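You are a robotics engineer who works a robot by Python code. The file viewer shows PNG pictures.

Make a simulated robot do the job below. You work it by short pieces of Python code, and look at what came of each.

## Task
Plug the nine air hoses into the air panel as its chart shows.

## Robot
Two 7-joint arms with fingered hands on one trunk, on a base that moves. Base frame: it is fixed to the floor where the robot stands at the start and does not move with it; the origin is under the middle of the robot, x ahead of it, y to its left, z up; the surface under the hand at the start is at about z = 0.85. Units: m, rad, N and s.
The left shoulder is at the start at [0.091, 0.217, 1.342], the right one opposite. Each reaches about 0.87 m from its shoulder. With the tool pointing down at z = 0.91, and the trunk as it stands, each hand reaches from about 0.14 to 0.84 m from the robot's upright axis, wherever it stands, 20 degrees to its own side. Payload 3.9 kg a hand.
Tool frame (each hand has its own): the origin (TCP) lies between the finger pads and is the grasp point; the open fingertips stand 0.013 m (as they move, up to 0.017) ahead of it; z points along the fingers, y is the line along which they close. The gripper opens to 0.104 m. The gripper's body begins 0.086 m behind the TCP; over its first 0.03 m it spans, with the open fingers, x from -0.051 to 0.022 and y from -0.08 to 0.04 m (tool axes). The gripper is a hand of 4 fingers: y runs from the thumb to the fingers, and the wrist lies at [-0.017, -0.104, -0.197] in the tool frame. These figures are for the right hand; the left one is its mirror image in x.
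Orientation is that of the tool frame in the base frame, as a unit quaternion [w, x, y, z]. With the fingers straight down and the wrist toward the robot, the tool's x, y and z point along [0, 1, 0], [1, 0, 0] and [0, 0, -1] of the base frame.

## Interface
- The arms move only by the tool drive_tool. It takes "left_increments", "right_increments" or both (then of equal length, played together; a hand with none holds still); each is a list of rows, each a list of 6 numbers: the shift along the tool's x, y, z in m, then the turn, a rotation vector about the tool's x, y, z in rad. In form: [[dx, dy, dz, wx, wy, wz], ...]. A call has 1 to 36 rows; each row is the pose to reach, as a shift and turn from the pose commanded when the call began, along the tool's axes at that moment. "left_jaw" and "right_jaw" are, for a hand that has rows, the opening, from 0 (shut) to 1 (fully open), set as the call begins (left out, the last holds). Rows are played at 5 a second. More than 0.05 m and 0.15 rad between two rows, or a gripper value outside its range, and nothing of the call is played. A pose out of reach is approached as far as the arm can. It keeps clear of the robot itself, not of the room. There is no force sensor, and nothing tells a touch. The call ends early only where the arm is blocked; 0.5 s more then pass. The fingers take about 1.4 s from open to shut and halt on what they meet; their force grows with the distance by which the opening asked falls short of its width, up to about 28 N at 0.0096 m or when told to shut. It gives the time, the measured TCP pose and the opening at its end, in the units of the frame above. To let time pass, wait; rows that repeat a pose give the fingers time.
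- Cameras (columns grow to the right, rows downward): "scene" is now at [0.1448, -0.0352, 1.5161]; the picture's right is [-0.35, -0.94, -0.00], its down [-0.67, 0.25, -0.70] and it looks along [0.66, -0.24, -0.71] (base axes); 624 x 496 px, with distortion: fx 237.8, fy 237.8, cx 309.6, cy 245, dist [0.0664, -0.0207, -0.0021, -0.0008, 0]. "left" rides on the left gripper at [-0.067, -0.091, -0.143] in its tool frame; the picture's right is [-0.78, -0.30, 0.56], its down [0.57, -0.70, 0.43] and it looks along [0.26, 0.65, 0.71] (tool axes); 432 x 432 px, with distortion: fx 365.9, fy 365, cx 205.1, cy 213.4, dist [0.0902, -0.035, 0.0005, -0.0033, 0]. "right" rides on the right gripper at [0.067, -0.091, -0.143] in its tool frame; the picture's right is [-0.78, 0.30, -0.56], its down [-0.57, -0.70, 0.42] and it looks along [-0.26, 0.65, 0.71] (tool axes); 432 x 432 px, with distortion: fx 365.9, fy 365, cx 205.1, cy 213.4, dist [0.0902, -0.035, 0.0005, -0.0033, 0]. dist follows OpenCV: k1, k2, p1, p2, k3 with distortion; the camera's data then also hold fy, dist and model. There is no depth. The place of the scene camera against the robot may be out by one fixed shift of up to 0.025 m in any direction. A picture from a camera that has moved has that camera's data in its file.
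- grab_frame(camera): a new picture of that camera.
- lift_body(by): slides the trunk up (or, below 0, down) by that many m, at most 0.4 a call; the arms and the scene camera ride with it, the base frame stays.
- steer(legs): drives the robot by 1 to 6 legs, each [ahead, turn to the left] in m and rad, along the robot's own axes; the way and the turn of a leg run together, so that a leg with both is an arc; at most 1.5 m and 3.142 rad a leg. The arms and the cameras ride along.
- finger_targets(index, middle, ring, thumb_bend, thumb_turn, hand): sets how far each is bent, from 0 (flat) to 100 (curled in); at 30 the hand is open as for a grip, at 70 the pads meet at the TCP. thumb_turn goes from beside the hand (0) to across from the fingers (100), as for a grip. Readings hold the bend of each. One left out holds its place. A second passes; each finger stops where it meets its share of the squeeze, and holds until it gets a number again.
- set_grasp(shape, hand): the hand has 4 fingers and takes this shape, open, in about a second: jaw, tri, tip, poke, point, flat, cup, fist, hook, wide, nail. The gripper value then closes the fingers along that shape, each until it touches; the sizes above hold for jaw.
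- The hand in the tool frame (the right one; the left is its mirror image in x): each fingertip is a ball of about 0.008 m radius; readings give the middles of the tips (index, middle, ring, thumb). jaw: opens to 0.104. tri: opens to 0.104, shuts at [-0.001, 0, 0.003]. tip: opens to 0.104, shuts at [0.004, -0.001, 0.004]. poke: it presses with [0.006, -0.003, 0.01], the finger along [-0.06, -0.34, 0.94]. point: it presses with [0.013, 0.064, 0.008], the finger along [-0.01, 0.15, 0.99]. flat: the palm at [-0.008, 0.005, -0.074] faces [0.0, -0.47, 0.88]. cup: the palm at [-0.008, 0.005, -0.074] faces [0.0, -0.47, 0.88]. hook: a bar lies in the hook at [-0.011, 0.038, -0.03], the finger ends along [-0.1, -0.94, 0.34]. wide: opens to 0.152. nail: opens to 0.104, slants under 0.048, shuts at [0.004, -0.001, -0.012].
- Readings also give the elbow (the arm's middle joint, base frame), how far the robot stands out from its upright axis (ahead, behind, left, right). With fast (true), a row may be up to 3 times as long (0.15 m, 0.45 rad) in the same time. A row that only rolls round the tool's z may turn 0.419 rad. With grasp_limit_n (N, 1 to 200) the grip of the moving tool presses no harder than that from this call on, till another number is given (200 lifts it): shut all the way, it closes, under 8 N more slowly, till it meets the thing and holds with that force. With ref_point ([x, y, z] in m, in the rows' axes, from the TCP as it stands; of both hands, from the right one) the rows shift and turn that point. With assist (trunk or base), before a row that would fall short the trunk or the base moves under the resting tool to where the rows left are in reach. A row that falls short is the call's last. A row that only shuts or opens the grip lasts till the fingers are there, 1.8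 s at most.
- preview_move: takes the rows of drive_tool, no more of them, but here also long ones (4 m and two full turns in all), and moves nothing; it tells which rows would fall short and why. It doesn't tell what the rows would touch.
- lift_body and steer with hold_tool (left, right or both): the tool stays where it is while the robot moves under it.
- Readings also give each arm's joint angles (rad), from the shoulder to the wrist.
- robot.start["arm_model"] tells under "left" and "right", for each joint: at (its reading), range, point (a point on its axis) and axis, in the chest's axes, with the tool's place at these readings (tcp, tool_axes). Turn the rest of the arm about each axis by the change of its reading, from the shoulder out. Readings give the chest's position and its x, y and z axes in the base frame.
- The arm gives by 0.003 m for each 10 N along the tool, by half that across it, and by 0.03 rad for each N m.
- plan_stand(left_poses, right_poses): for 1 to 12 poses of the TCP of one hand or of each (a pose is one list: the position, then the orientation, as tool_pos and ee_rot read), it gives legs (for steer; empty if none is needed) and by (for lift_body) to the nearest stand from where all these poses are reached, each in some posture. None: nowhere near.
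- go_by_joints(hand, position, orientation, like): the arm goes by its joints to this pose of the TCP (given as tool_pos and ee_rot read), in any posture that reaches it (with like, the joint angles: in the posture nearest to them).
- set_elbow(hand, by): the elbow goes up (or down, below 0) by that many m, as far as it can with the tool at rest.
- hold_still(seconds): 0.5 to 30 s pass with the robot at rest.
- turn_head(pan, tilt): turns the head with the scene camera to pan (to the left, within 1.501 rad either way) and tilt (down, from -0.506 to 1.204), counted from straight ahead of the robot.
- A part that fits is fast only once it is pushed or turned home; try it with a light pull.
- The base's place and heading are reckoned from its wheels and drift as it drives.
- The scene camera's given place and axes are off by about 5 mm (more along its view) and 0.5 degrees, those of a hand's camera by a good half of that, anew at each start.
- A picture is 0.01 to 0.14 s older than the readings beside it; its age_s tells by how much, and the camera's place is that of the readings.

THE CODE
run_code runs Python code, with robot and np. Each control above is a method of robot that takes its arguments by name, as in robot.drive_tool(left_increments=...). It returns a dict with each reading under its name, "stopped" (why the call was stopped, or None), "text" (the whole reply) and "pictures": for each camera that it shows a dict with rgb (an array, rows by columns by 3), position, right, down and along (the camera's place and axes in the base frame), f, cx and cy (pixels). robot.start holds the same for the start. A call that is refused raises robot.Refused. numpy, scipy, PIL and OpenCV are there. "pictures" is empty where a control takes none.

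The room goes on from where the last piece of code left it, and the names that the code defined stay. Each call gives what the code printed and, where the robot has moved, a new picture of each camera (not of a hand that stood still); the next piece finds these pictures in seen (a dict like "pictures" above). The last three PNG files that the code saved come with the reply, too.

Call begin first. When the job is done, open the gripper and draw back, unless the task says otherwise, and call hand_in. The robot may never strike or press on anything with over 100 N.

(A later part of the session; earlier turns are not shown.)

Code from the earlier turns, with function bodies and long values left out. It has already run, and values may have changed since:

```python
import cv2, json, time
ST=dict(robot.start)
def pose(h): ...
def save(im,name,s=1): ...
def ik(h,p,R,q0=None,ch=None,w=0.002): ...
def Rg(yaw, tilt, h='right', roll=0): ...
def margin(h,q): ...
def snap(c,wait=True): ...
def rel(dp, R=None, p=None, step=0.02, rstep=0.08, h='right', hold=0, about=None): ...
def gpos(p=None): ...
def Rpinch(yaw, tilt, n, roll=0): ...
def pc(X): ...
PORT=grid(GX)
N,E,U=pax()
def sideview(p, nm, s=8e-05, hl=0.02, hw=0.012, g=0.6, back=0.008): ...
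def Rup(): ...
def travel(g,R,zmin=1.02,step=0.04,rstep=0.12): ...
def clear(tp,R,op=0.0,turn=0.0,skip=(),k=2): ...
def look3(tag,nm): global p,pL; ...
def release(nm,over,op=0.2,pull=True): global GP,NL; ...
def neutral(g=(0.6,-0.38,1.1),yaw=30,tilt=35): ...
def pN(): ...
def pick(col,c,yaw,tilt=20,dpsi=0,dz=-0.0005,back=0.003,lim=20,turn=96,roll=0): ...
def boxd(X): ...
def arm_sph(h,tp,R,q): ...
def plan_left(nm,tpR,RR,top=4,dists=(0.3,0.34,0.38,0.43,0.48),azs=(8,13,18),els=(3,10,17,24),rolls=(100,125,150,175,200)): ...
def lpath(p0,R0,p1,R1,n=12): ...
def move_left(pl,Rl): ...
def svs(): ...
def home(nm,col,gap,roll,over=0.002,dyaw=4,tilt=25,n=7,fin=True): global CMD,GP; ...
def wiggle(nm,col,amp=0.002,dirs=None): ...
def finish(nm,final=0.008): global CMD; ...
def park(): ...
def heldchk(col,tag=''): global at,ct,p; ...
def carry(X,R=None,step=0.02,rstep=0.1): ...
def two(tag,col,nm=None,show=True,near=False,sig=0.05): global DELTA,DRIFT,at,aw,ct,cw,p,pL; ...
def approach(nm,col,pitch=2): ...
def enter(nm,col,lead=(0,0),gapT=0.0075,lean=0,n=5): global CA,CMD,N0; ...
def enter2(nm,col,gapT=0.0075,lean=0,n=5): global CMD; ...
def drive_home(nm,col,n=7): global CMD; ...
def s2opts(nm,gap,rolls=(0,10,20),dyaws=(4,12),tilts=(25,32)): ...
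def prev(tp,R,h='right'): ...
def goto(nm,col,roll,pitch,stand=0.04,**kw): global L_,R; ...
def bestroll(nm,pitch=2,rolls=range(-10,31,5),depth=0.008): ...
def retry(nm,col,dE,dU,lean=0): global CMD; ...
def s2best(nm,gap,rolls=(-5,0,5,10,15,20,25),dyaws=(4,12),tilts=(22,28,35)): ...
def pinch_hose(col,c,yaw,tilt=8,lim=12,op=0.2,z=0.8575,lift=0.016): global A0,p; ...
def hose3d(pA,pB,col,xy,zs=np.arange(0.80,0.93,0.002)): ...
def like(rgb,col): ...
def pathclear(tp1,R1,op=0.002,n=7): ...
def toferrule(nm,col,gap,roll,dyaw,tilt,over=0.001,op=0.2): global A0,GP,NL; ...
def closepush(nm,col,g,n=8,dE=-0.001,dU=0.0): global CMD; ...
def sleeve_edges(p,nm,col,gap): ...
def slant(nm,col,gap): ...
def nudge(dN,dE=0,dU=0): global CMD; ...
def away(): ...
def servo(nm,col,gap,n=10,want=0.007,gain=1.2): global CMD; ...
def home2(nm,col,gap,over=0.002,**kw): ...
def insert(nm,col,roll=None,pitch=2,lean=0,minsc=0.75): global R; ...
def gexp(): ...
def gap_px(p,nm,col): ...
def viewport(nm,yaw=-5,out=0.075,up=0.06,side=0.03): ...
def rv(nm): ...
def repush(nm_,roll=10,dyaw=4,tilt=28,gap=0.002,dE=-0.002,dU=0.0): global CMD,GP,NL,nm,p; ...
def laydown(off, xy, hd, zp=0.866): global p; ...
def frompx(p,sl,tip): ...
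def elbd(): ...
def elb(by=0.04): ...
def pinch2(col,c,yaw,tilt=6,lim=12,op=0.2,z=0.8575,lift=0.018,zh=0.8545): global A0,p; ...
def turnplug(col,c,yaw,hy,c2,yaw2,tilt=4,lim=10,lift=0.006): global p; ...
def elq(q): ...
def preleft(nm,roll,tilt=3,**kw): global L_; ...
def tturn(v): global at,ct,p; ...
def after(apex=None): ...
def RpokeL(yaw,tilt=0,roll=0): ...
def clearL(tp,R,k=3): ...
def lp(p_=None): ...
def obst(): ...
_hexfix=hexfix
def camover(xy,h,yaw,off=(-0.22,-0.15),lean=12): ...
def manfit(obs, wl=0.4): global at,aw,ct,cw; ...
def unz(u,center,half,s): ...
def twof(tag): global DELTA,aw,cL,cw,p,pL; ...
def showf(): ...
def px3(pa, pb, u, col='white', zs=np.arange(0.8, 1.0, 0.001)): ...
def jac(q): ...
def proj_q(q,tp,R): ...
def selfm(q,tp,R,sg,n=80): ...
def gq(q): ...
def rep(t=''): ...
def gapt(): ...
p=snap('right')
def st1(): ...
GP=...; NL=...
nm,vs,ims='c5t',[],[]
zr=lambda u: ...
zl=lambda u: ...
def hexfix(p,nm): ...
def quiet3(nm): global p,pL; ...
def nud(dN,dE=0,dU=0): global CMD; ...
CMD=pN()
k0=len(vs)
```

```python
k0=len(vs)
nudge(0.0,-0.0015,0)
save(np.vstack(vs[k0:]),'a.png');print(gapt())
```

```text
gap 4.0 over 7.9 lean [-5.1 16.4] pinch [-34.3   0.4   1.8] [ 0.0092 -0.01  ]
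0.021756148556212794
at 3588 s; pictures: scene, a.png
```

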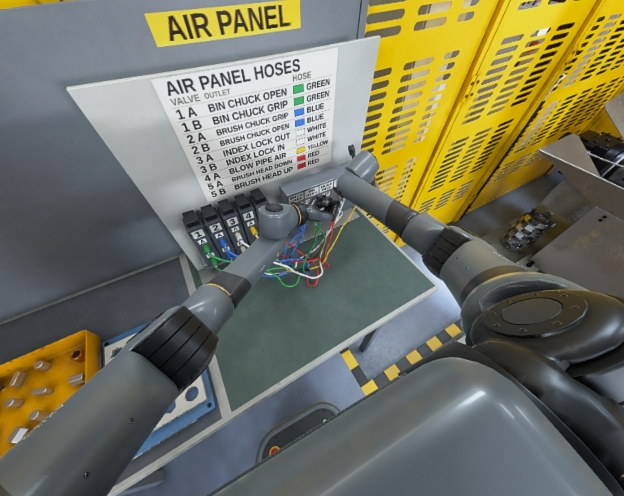

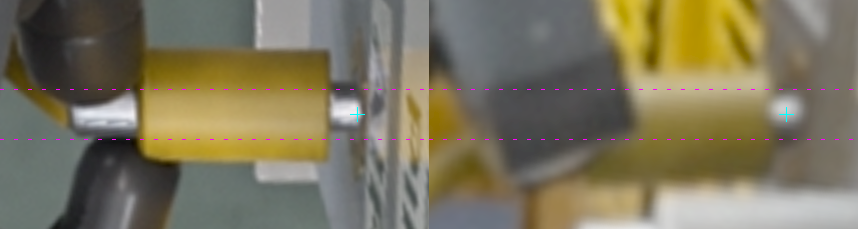

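```python
k0=len(vs)
nudge(0.0,-0.0015,0)
save(np.vstack(vs[k0:]),'a.png');print(gapt())
```

```text
gap 3.6 over 7.7 lean [-5.1 16.4] pinch [-34.   -0.1   2.3] [ 0.0092 -0.01  ]
0.021756148556212794
at 3589 s; pictures: scene, a.png
```

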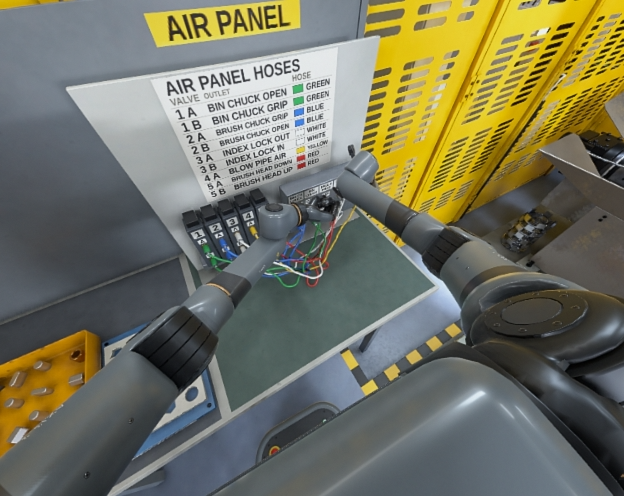

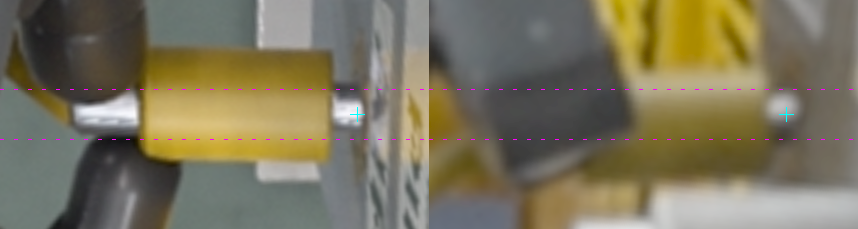

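```python
k0=len(vs)
nudge(0.0,-0.001,0.001)
save(np.vstack(vs[k0:]),'a.png');print(gapt())
```

```text
gap 3.6 over 7.7 lean [-4.8 16.3] pinch [-34.1  -0.5   2.6] [ 0.0092 -0.01  ]
0.021756148556212794
at 3590 s; pictures: scene, a.png
```

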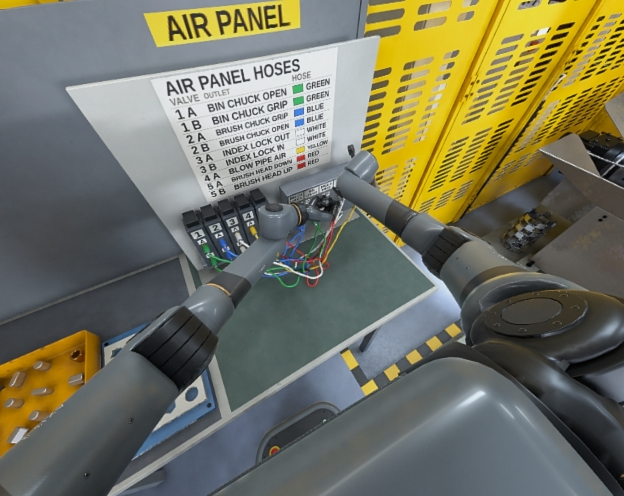

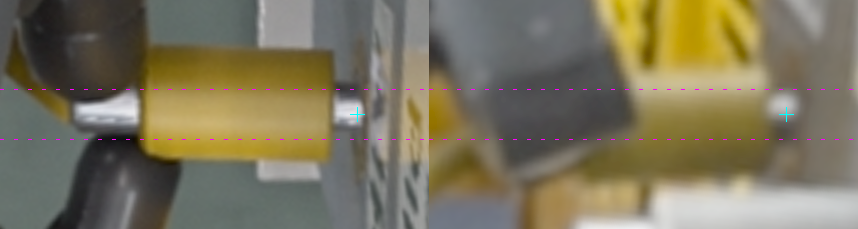

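```python
k0=len(vs)
nudge(0.0,0.0,0.0015)
save(np.vstack(vs[k0:]),'a.png');print(gapt())
```

```text
gap 3.0 over 7.4 lean [-4.9 16.3] pinch [-33.7  -0.9   2.8] [ 0.0092 -0.01  ]
0.021756148556212794
at 3591 s; pictures: scene, a.png
```

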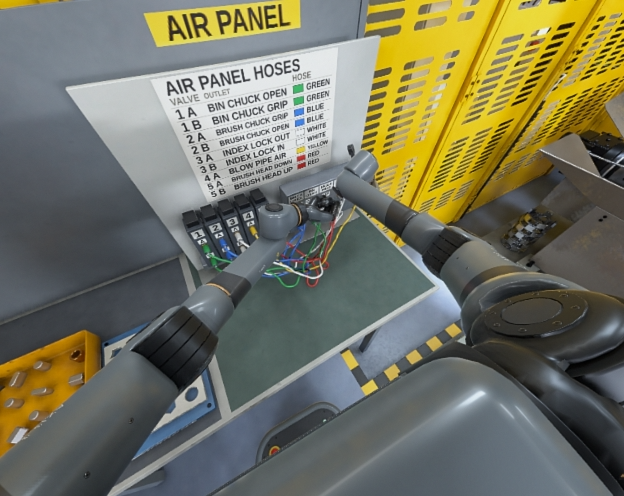

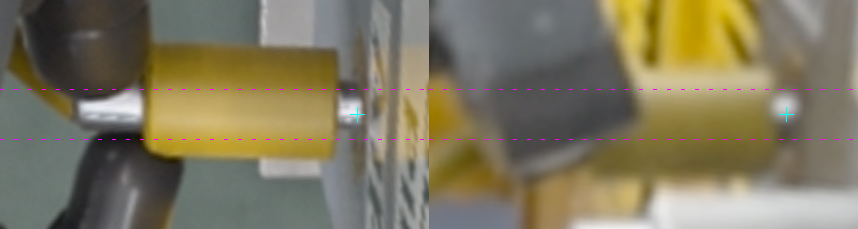

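```python
k0=len(vs)
nudge(0.0012,0.0005,0.0003)
save(np.vstack(vs[k0:]),'a.png');print(gapt())
```

```text
gap -3.8 over 7.1 lean [-2.4  6.9] pinch [-32.2  -1.    3.2] [ 0.0092 -0.01  ]
0.021756148556212794
at 3592 s; pictures: scene, a.png
```

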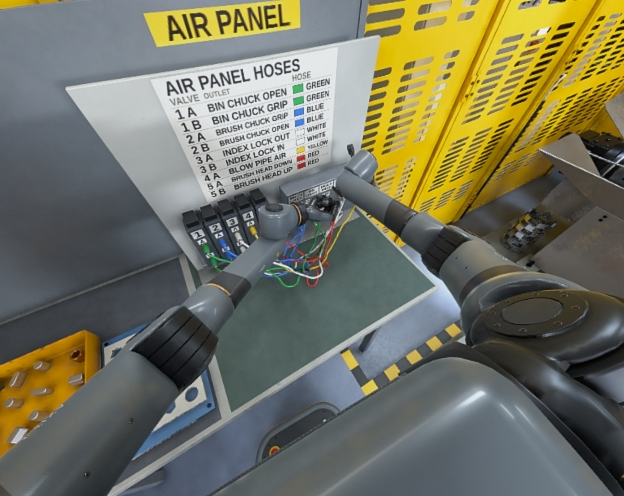

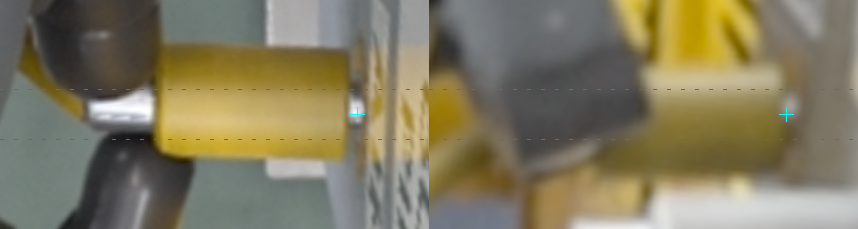

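```python
k0=len(vs)
nudge(0.0012,0.0003,0.0)
if CMD-pN()<0.0076: nudge(0.0012,0.0,0.0)
save(np.vstack(vs[k0:]),'a.png');print(gapt())
```

```text
gap -3.8 over 6.0 lean [-3.1  8.4] pinch [-30.   -1.3   3.5] [ 0.0092 -0.01  ]
gap -3.8 over 7.1 lean [-2.7  7. ] pinch [-29.8   0.3   2.9] [ 0.0092 -0.01  ]
0.021756148556212794
at 3594 s; pictures: scene, a.png
```

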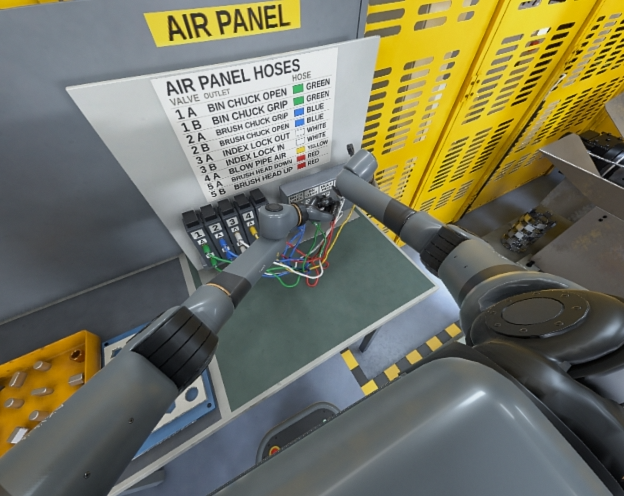

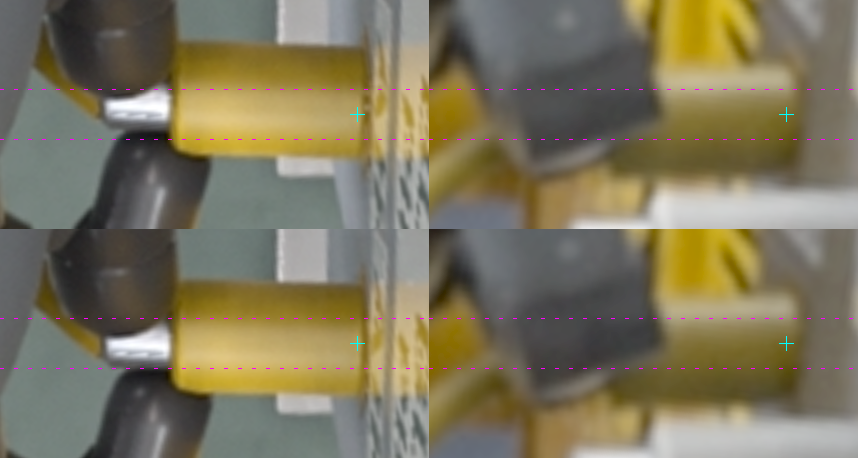

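```python
k0=len(vs)
nudge(0.0008,-0.0005,0)
over=CMD-pN()
_=rel(-N*over+E*0.003-U*0.0035,None,p,step=0.003);rep('unloaded')
release(nm,0.0)
look3('free',nm)
save(np.vstack(vs[k0:]),'a.png')
```

```text
gap -3.8 over 7.8 lean [-3.4  9.6] pinch [-29.8  -0.6   3.4] [ 0.0092 -0.01  ]
unloaded [-30.4  -0.3   1.9] [ 0.0079  0.0092 -0.0101 -0.0016 -0.01   -0.0139] [0.1366 0.0399 1.3975]
pull pinch [-31.6  -1.5   2.4] [ 0.0079  0.0092 -0.0101  0.0007 -0.0105 -0.014 ] cam [-0.0169  0.5034  1.183 ]
free pinch [-75.7  -2.   65.8] [ 0.0093  0.0216 -0.0117  0.0016 -0.0219 -0.0139] cam [-0.0627  0.5041  1.2459]
at 3604 s; pictures: scene, right, a.png
```

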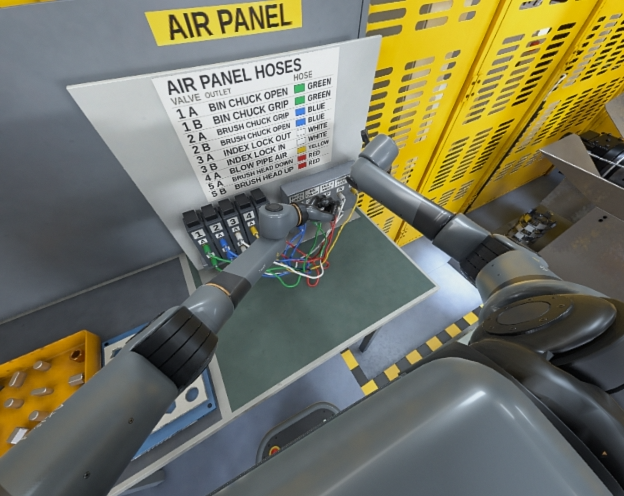

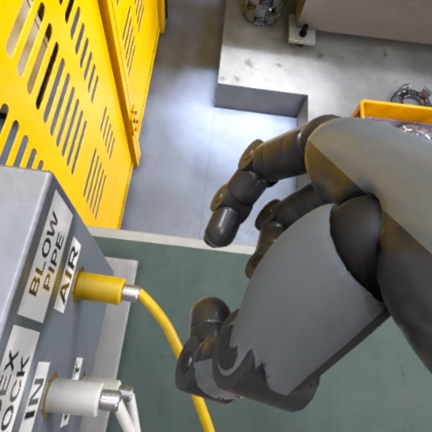

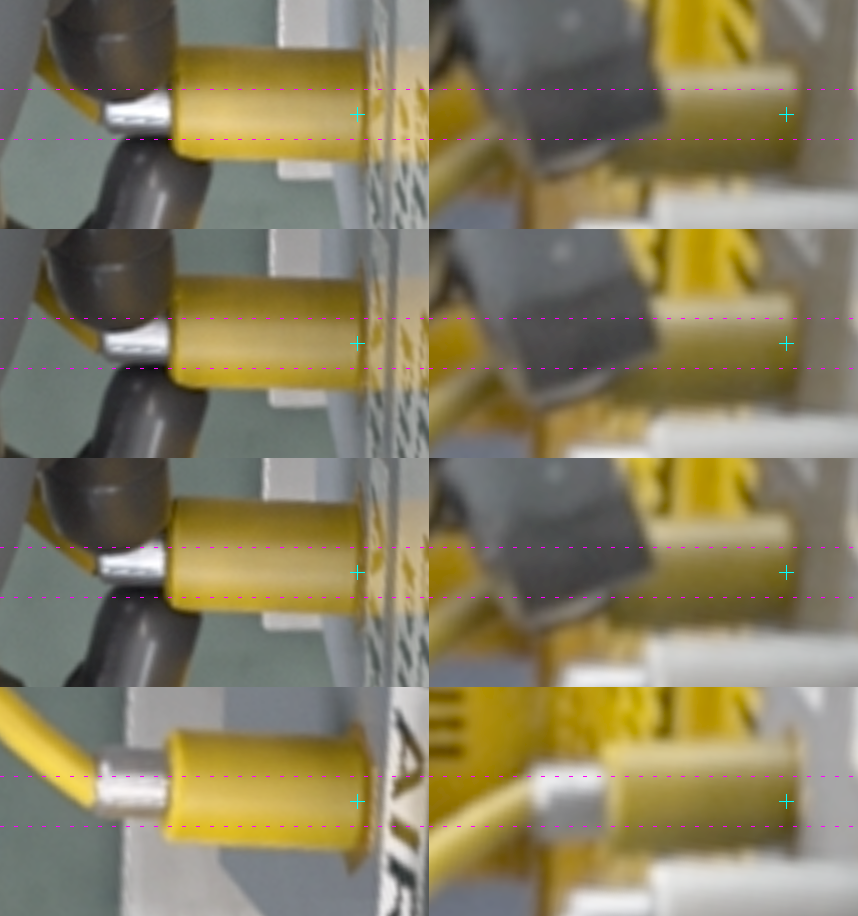

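```python
hexfix=_hexfix
_=rel(U*0.03,h='left')
after()
```

```text
left direct [0.125 0.135 0.125]
[-0.37, 1.152, -0.387, 2.044, -0.347, 0.518, -0.628]
elbow [ 0.069 -0.493] [-0.145, 1.178, -0.124, 1.799, 0.541, -0.712, 1.67]
ik [-0.17  0.48 -0.11  2.14  0.07 -1.11  1.39] 0.0
[-0.169, 0.517, -0.119, 2.145, 0.077, -1.114, 1.419] [0.111, -0.3237, 1.1442]
at 3616 s; pictures: scene, right, left, b.png
```

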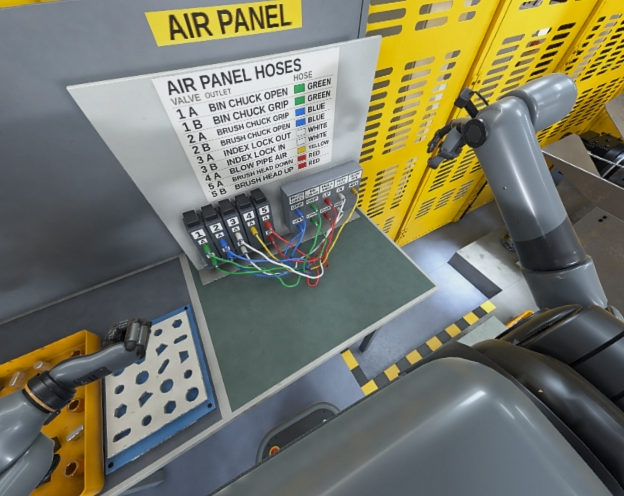

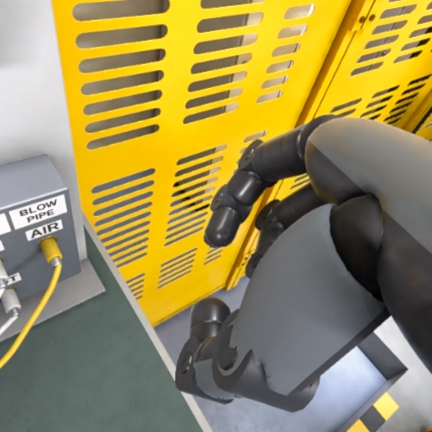

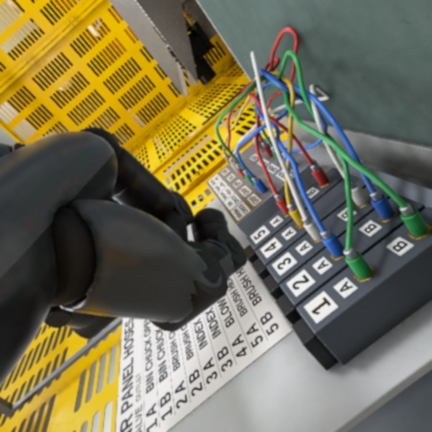

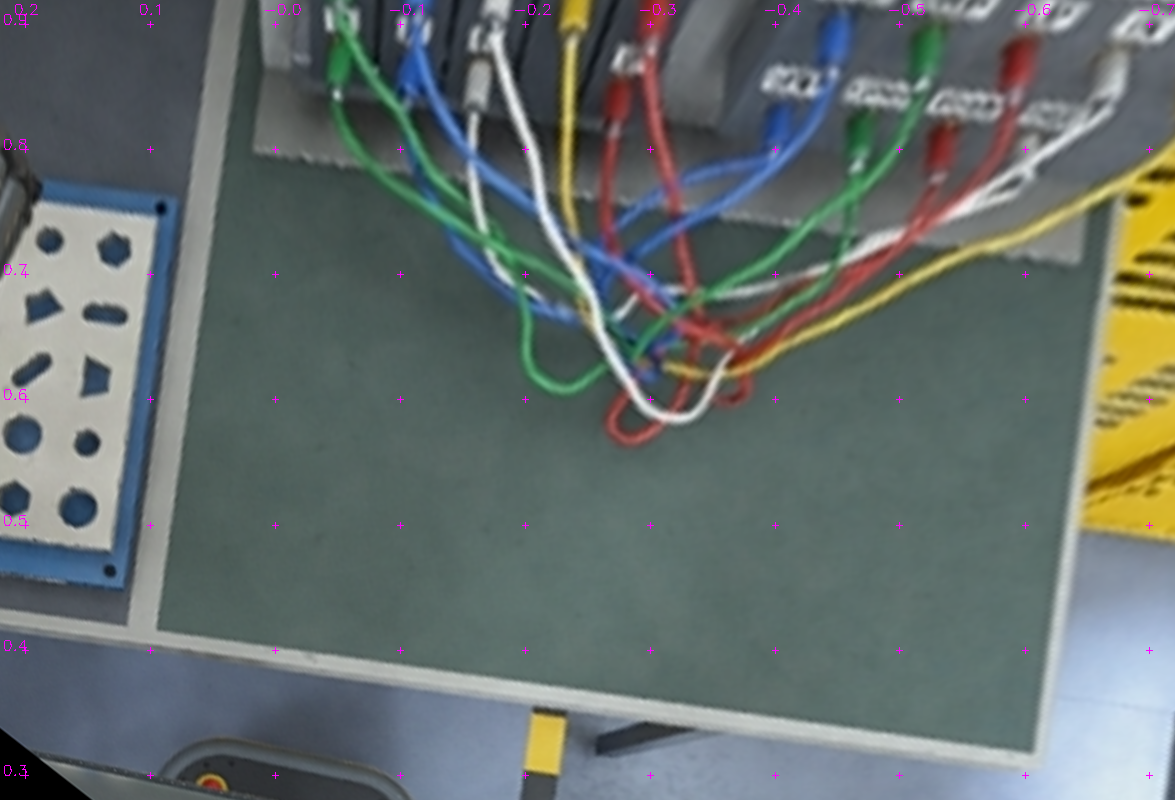

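```python
neutral()
SH={}
def shot(nm_,**kw):
    global p
    q=viewport(nm_,**kw)
    if q is None: return
    q['rgb']=np.mean([q['rgb']]+[snap('right')['rgb'] for _ in range(3)],0).astype(np.uint8)
    SH[nm_]=q;p=q
def lab(im,t):
    im=im.copy();cv2.putText(im,t,(5,22),0,0.8,(255,0,255),2);return im
def sv(q,n_): return lab(sideview(q,n_,0.00012,hl=0.022,hw=0.013,g=0.8,back=0.014),n_)
for n_ in ['c5t','c4t','c3t','c2t','c1t']:
    shot(n_,out=0.06,up=0.07)
    print(n_,ST['right_joint angles'])
top=[sv(SH[n_],n_) for n_ in ['c1t','c2t','c3t','c4t','c5t']]
bot=[sv(SH[n_[:2]+'t'],n_) for n_ in ['c1b','c2b','c3b','c4b']]
save(np.vstack([np.hstack(top[:3]),np.hstack(top[3:]+bot[:1]),np.hstack(bot[1:])]),'a.png')
save(np.hstack([SH[n_]['rgb'] for n_ in ['c2t','c3t','c4t']]),'b.png')
```

```text
ik [-0.17  0.48 -0.11  2.14  0.07 -1.11  1.39] 0.0
[-0.168, 0.499, -0.113, 2.143, 0.073, -1.114, 1.403] [0.1124, -0.3194, 1.1411]
c5t [0.497, 0.539, 0.068, 1.227, 0.056, -1.461, 1.785]
c4t [0.457, 0.469, 0.019, 1.368, 0.012, -1.56, 1.864]
c3t [0.431, 0.38, -0.035, 1.473, -0.068, -1.635, 1.934]
c2t [0.433, 0.312, -0.115, 1.522, -0.12, -1.705, 2.014]
c1t [0.429, 0.244, -0.204, 1.562, -0.178, -1.758, 2.093]
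at 3639 s; pictures: scene, right, a.png, b.png
```

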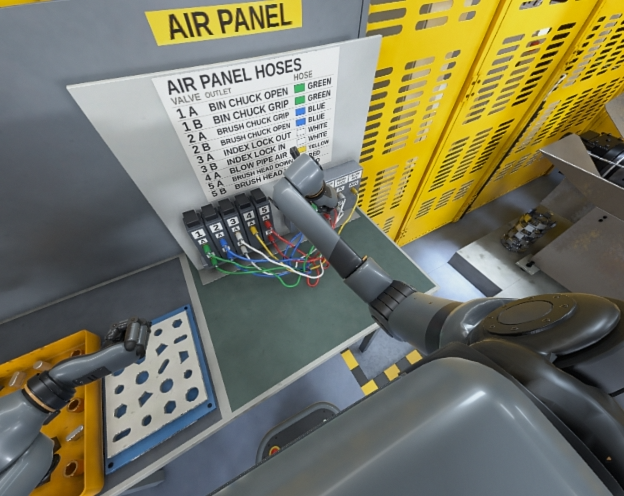

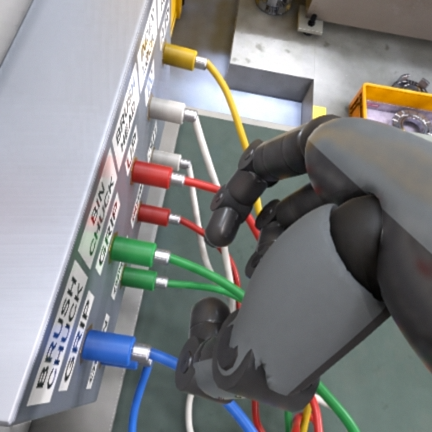

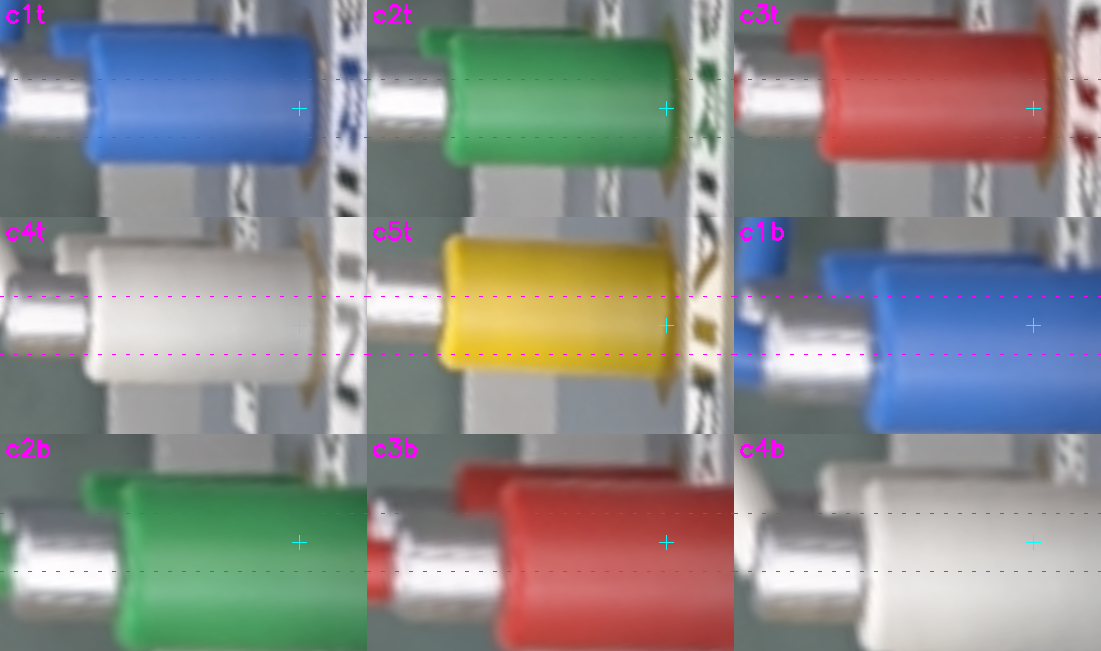

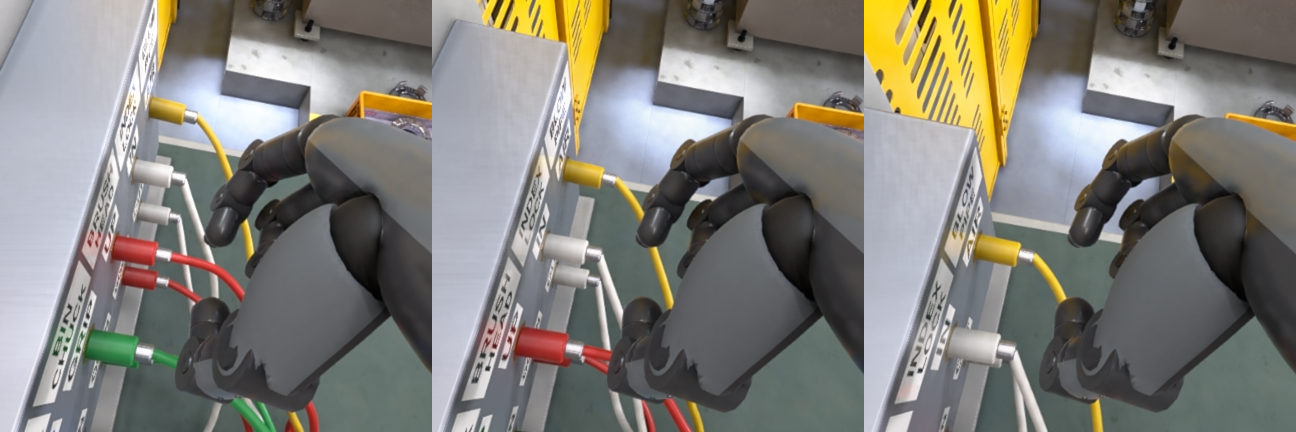

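```python
print({k:np.round(pc(v),3) for k,v in PORT.items()})
R=Rpinch(-5,26,NL,10)[0]
for n_ in ['5A','4A','3A','2A','1A']:
    g=PORT[n_]-N*0.06+U*0.07+E*0.03;q,e=ik('right',g-R@GP,R);print(n_,q.round(2),round(e,4),round(margin('right',q),2),clear(g-R@GP,R,0.004,k=1))
bot=[sv(SH[a],b) for a,b in [('c1t','c2b'),('c2t','c3b'),('c3t','c4b')]]
save(np.hstack(bot),'a.png')
```

```text
{'1A': array([0.  , 0.  , 1.02]), '1B': array([0.  , 0.  , 0.95]), 'c1t': array([-0.   ,  0.315,  1.02 ]), 'c1b': array([-0.   ,  0.315,  0.95 ]), '2A': array([0.  , 0.05, 1.02]), '2B': array([0.  , 0.05, 0.95]), 'c2t': array([-0.   ,  0.373,  1.02 ]), 'c2b': array([-0.   ,  0.373,  0.95 ]), '3A': array([-0.  ,  0.1 ,  1.02]), '3B': array([-0.  ,  0.1 ,  0.95]), 'c3t': array([-0.   ,  0.431,  1.02 ]), 'c3b': array([-0.   ,  0.431,  0.95 ]), '4A': array([0.  , 0.15, 1.02]), 'c4t': array([-0.   ,  0.489,  1.02 ]), 'c4b': array([-0.   ,  0.489,  0.95 ]), '5A': array([0.  , 0.2 , 1.02]), '5B': array([0.  , 0.2 , 0.95]), 'c5t': array([-0.   ,  0.547,  1.02 ])}
5A [ 0.47 -0.05 -0.25  1.49 -0.44 -1.81  2.15] 0.0 0.2 [(48.6, 'thIP', 'valves')]
4A [ 0.5  -0.08 -0.34  1.44 -0.43 -1.85  2.25] 0.0 0.16 [(48.6, 'thIP', 'valves')]
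3A [ 0.55 -0.12 -0.43  1.37 -0.39 -1.88  2.36] 0.0 0.13 [(48.6, 'thIP', 'valves')]
2A [ 0.63 -0.15 -0.52  1.28 -0.31 -1.91  2.49] 0.0 0.1 [(48.6, 'thIP', 'valves')]
1A [ 0.73 -0.17 -0.63  1.17 -0.18 -1.92  2.63] 0.0 0.09 [(48.6, 'thIP', 'valves')]
at 3639 s; pictures: a.png
```

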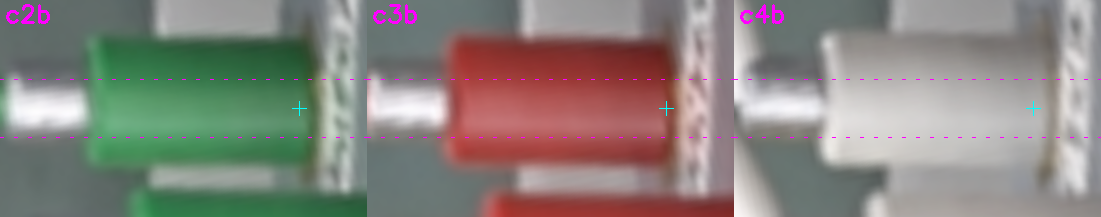

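```python
for yaw in (5,15,25):
    R=Rpinch(yaw,26,NL,10)[0]
    for n_ in ['5A','1A']:
        g=PORT[n_]-N*0.05+U*0.07+E*0.03;tp=g-R@GP;q,e=ik('right',tp,R);print(yaw,n_,q.round(2),round(e,4),round(margin('right',q),2),clear(tp,R,0.004,k=1),(pc(tp+R@np.array([0.067,-0.091,-0.143]))-pc(PORT[n_])).round(3))
print(pose('left')[0])
```

```text
5 5A [ 0.46  0.04 -0.29  1.53 -0.32 -1.75  2.03] 0.0 0.26 [(44.6, 'ixDIP', 'outlets')] [-0.043 -0.018  0.233]
5 1A [ 0.73 -0.09 -0.68  1.24 -0.12 -1.85  2.5 ] 0.0 0.15 [(39.3, 'index', 'valves')] [-0.043 -0.018  0.233]
15 5A [ 0.43  0.13 -0.33  1.6  -0.19 -1.7   1.92] 0.0 0.31 [(38.9, 'ixPIP', 'outlets')] [-0.051 -0.018  0.233]
15 1A [ 0.7  -0.02 -0.72  1.34 -0.06 -1.8   2.37] 0.0 0.21 [(35.2, 'ixDIP', 'valves')] [-0.051 -0.018  0.233]
25 5A [ 0.43  0.3  -0.41  1.68  0.01 -1.64  1.86] 0.0 0.36 [(29.1, 'ixPIP', 'outlets')] [-0.06  -0.017  0.233]
25 1A [ 0.69  0.08 -0.77  1.43  0.03 -1.73  2.25] 0.0 0.27 [(29.1, 'ixPIP', 'valves')] [-0.06  -0.017  0.233]
[0.6293 0.1353 1.1146]
at 3639 s; pictures: none, as the robot has not moved
```

```python
_=rel(np.array([0.59,0.275,1.19])-pose('left')[0],h='left',step=0.03)
PORT['x0']=PORT['c1t']-E*0.058;PORT['x1']=PORT['1A']-E*0.05
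try:
    for n_ in ['x0','5A','4A','3A','2A','1A','x1']:
        shot(n_,yaw=12,out=0.05,up=0.07)
        print(n_,ST['right_joint angles'],ST['stopped'])
finally:
    PORT.pop('x0');PORT.pop('x1')
top=[sv(SH[n_],n_) for n_ in ['1A','2A','3A','4A','5A']]
bot=[sv(SH[a],b) for a,b in [('x1','1B'),('1A','2B'),('2A','3B'),('4A','5B'),('x0','c1b')]]
A=top+bot+[sv(SH['1A'],'2A'),sv(SH['2A'],'3A')]
save(np.vstack([np.hstack(A[i:i+3]) for i in range(0,12,3)]),'a.png')
save(np.hstack([SH[n_]['rgb'] for n_ in ['1A','3A','5A']]),'b.png')
```

```text
x0 [0.428, 0.23, -0.278, 1.609, -0.119, -1.691, 1.915] None
5A [0.454, 0.201, -0.401, 1.606, -0.126, -1.726, 2.04] None
4A [0.525, 0.227, -0.553, 1.59, -0.044, -1.777, 2.194] None
3A [0.609, 0.211, -0.674, 1.538, 0.03, -1.808, 2.325] None
2A [0.684, 0.148, -0.764, 1.464, 0.054, -1.831, 2.435] None
1A [0.752, 0.052, -0.813, 1.353, 0.061, -1.826, 2.494] None
x1 [0.862, -0.031, -0.888, 1.213, 0.138, -1.808, 2.59] None
at 3669 s; pictures: scene, right, left, a.png, b.png
```

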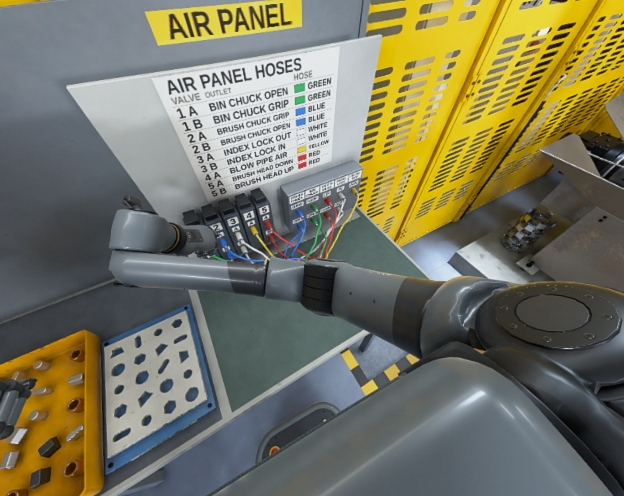

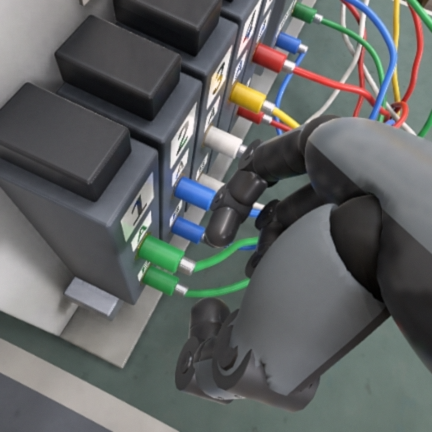

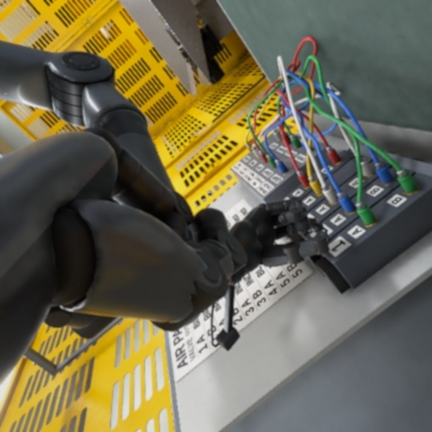

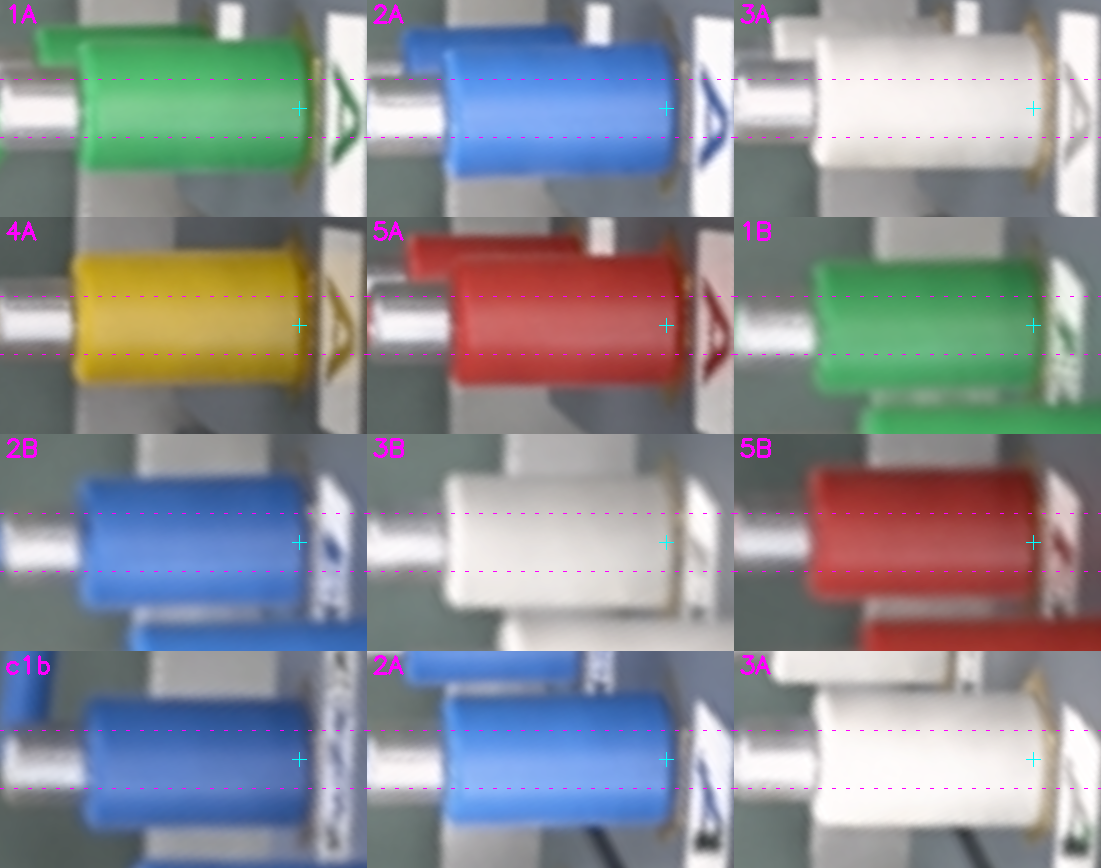

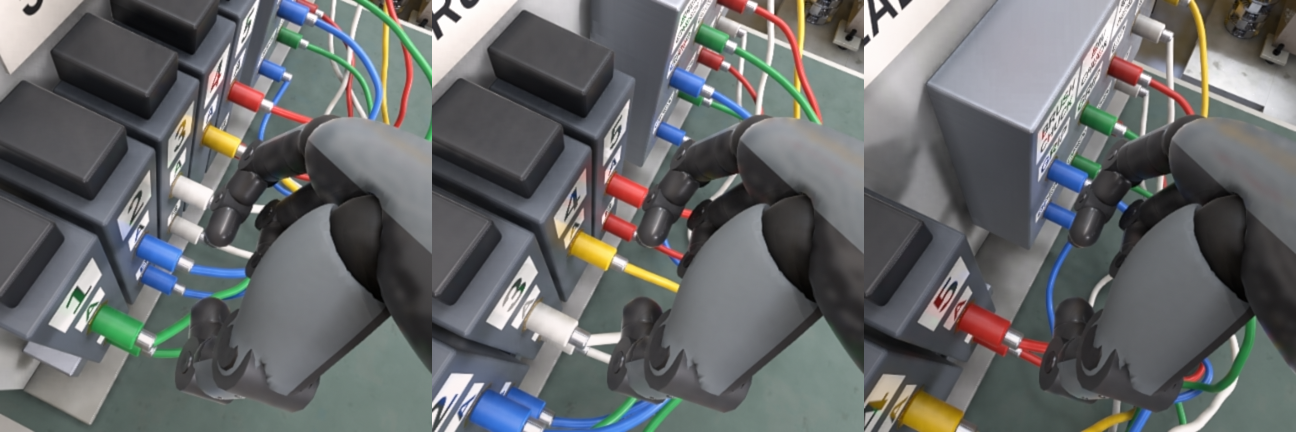

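```python
def shot2(nm_,yaw=8,tilt=14,out=0.05,up=0.06,side=0.03):
    global p
    R=Rpinch(yaw,tilt,NL,10)[0];g=PORT[nm_]-N*out+U*up+E*side;tp=g-R@GP
    cl=clear(tp,R,0.004,k=2);q,e=ik('right',tp,R)
    print(nm_,cl,(pc(tp+R@np.array([0.067,-0.091,-0.143]))-pc(PORT[nm_])).round(3),round(margin('right',q),2),round(e,4))
    return g,R,cl[0][0],e
for n_ in ['1A','2A','3A','4A','5A']:
    for t in (14,18): shot2(n_,tilt=t)
```

```text
1A [(38.4, 'index', 'valves'), (38.5, 'ixDIP', 'valves')] [-0.015 -0.028  0.216] 0.12 0.0
1A [(38.4, 'index', 'valves'), (38.8, 'ixDIP', 'valves')] [-0.025 -0.025  0.219] 0.11 0.0
2A [(38.4, 'index', 'valves'), (38.5, 'ixDIP', 'valves')] [-0.015 -0.028  0.216] 0.07 0.0
2A [(38.4, 'index', 'valves'), (38.8, 'ixDIP', 'valves')] [-0.025 -0.025  0.219] 0.11 0.0
3A [(38.4, 'index', 'valves'), (38.5, 'ixDIP', 'valves')] [-0.015 -0.028  0.216] 0.09 0.0
3A [(38.4, 'index', 'valves'), (38.8, 'ixDIP', 'valves')] [-0.025 -0.025  0.219] 0.13 0.0
4A [(38.4, 'index', 'valves'), (38.5, 'ixDIP', 'valves')] [-0.015 -0.028  0.216] 0.12 0.0
4A [(38.4, 'index', 'valves'), (38.8, 'ixDIP', 'valves')] [-0.025 -0.025  0.219] 0.16 0.0
5A [(40.7, 'ixPIP', 'outlets'), (42.0, 'ixDIP', 'outlets')] [-0.015 -0.028  0.216] 0.16 0.0
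5A [(42.3, 'ixDIP', 'outlets'), (42.5, 'ixPIP', 'outlets')] [-0.025 -0.025  0.219] 0.2 0.0
at 3669 s; pictures: none, as the robot has not moved
```

```python
for t in (18,):
  for yaw,out in((20,0.04),(25,0.036)):
    for n_ in ['1A','2A','4A']: shot2(n_,yaw=yaw,tilt=t,out=out,up=0.065)
SG={}
for n_ in ['1A','2A','3A','4A','5A']:
    g,R,cl,e=shot2(n_,yaw=16,tilt=16,out=0.042,up=0.065,side=0.02)
    if cl<20 or e>0.002: break
    travel(g,R,zmin=g[2]);q=snap('right');q['rgb']=np.mean([q['rgb']]+[snap('right')['rgb'] for _ in range(3)],0).astype(np.uint8);SG[n_]=q
    print(ST['right_joint angles'],ST['stopped'])
def sv2(q,n_): return lab(sideview(q,n_,0.00007,hl=0.013,hw=0.013,g=0.8,back=0.004),n_)
A=[sv2(SG[n_],n_) for n_ in SG]+[sv2(SG[a],b) for a,b in [('1A','2B'),('2A','3B'),('4A','5B')] if a in SG]
while len(A)%4:A.append(A[-1]*0)
save(np.vstack([np.hstack(A[i:i+4]) for i in range(0,len(A),4)]),'a.png')
```

```text
1A [(20.7, 'ixPIP', 'valves'), (21.7, 'ixDIP', 'valves')] [-0.027 -0.029  0.224] 0.32 0.0
2A [(20.7, 'ixPIP', 'valves'), (21.7, 'ixDIP', 'valves')] [-0.027 -0.029  0.224] 0.33 0.0
4A [(21.7, 'ixDIP', 'valves'), (22.8, 'ixPIP', 'valves')] [-0.027 -0.029  0.224] 0.22 0.0
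1A [(11.9, 'ixPIP', 'valves'), (14.8, 'ixDIP', 'valves')] [-0.028 -0.03   0.224] 0.36 0.0
2A [(11.9, 'ixPIP', 'valves'), (14.8, 'ixDIP', 'valves')] [-0.028 -0.03   0.224] 0.38 0.0
4A [(14.3, 'ixPIP', 'valves'), (14.8, 'ixDIP', 'valves')] [-0.028 -0.03   0.224] 0.45 0.0
1A [(25.7, 'ixPIP', 'valves'), (25.9, 'ixDIP', 'valves')] [-0.02  -0.04   0.222] 0.26 0.0
[0.906, 0.016, -0.833, 1.164, 0.246, -1.857, 2.374] None
2A [(25.7, 'ixPIP', 'valves'), (25.9, 'ixDIP', 'valves')] [-0.02  -0.04   0.222] 0.29 0.0
[0.885, 0.215, -0.904, 1.337, 0.374, -1.854, 2.405] None
3A [(25.7, 'ixPIP', 'valves'), (25.9, 'ixDIP', 'valves')] [-0.02  -0.04   0.222] 0.34 0.0
[0.822, 0.339, -0.873, 1.449, 0.382, -1.843, 2.351] None
4A [(25.8, 'ixPIP', 'valves'), (25.9, 'ixDIP', 'valves')] [-0.02  -0.04   0.222] 0.39 0.0
[0.764, 0.433, -0.817, 1.515, 0.38, -1.826, 2.29] None
5A [(26.5, 'ixPIP', 'outlets'), (30.2, 'index', 'valves')] [-0.02  -0.04   0.222] 0.43 0.0
[0.723, 0.538, -0.777, 1.557, 0.419, -1.785, 2.234] None
at 3688 s; pictures: scene, right, a.png
```

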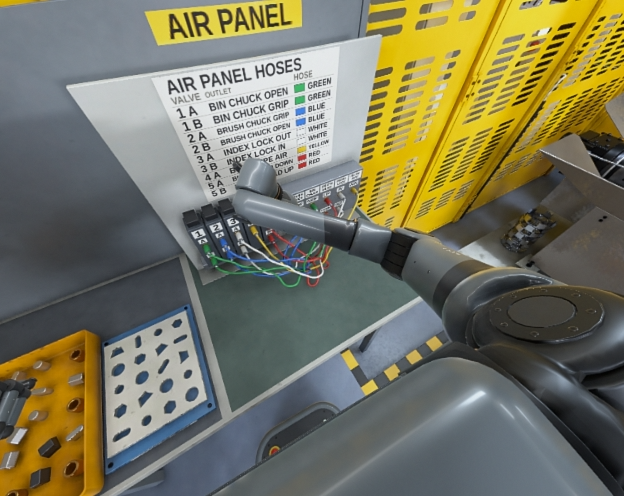

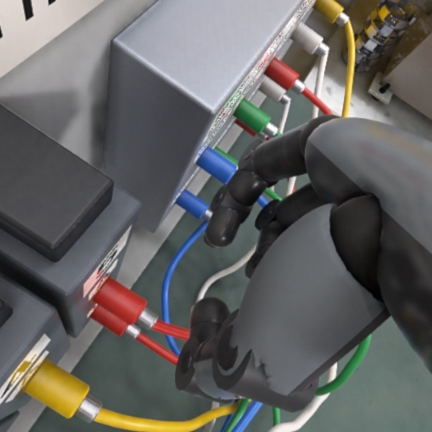

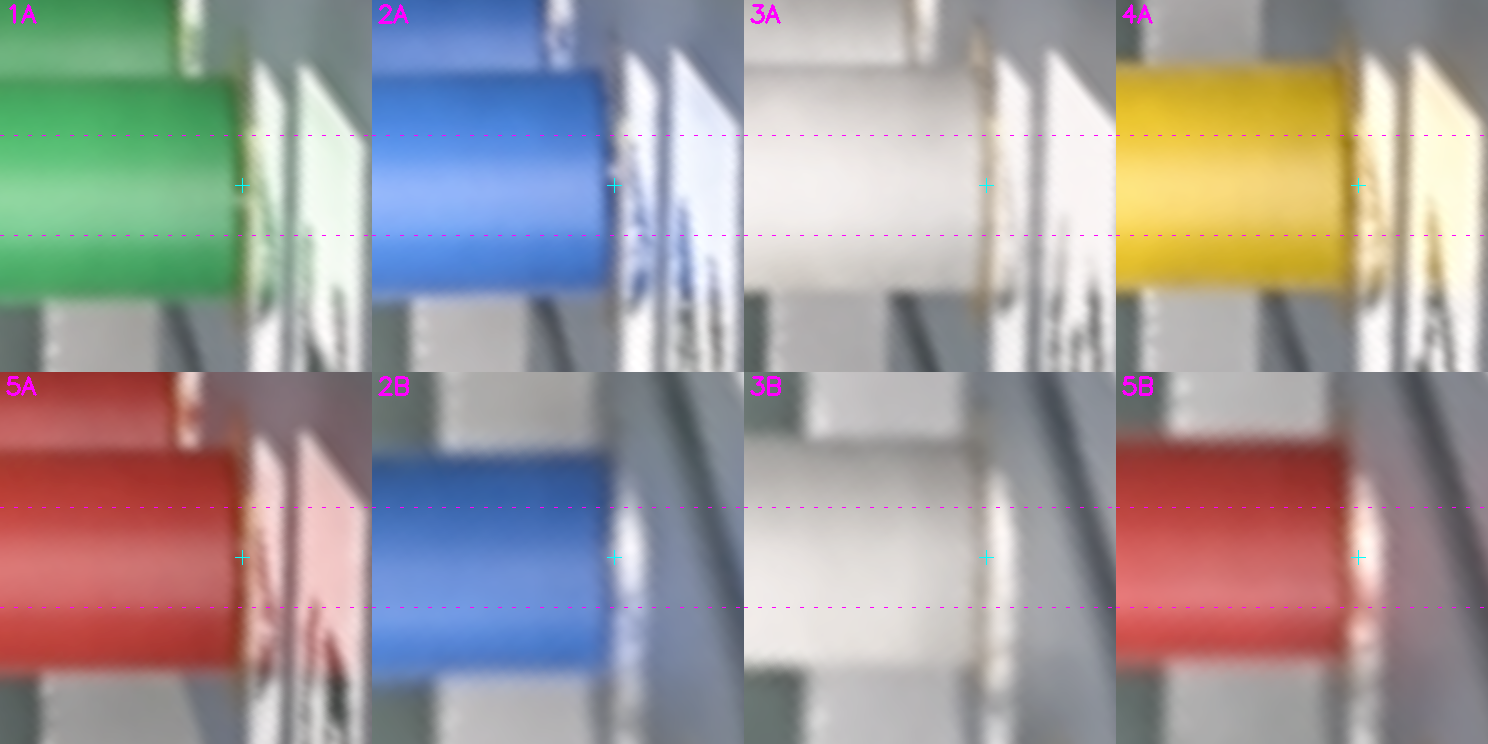

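```python
_=rel(-N*0.08+U*0.04,step=0.03)
_=rel(np.array([0.6,-0.38,1.15])-gpos(),Rg(25,35),about=GP,step=0.03,rstep=0.12)
neutral((0.6,-0.38,1.15))
```

```text
ik [-0.11  0.5  -0.06  2.23  0.13 -1.26  1.37] 0.0
[-0.129, 0.672, -0.105, 2.239, 0.188, -1.216, 1.515] [0.1158, -0.3624, 1.1666]
at 3693 s; pictures: scene, right
```

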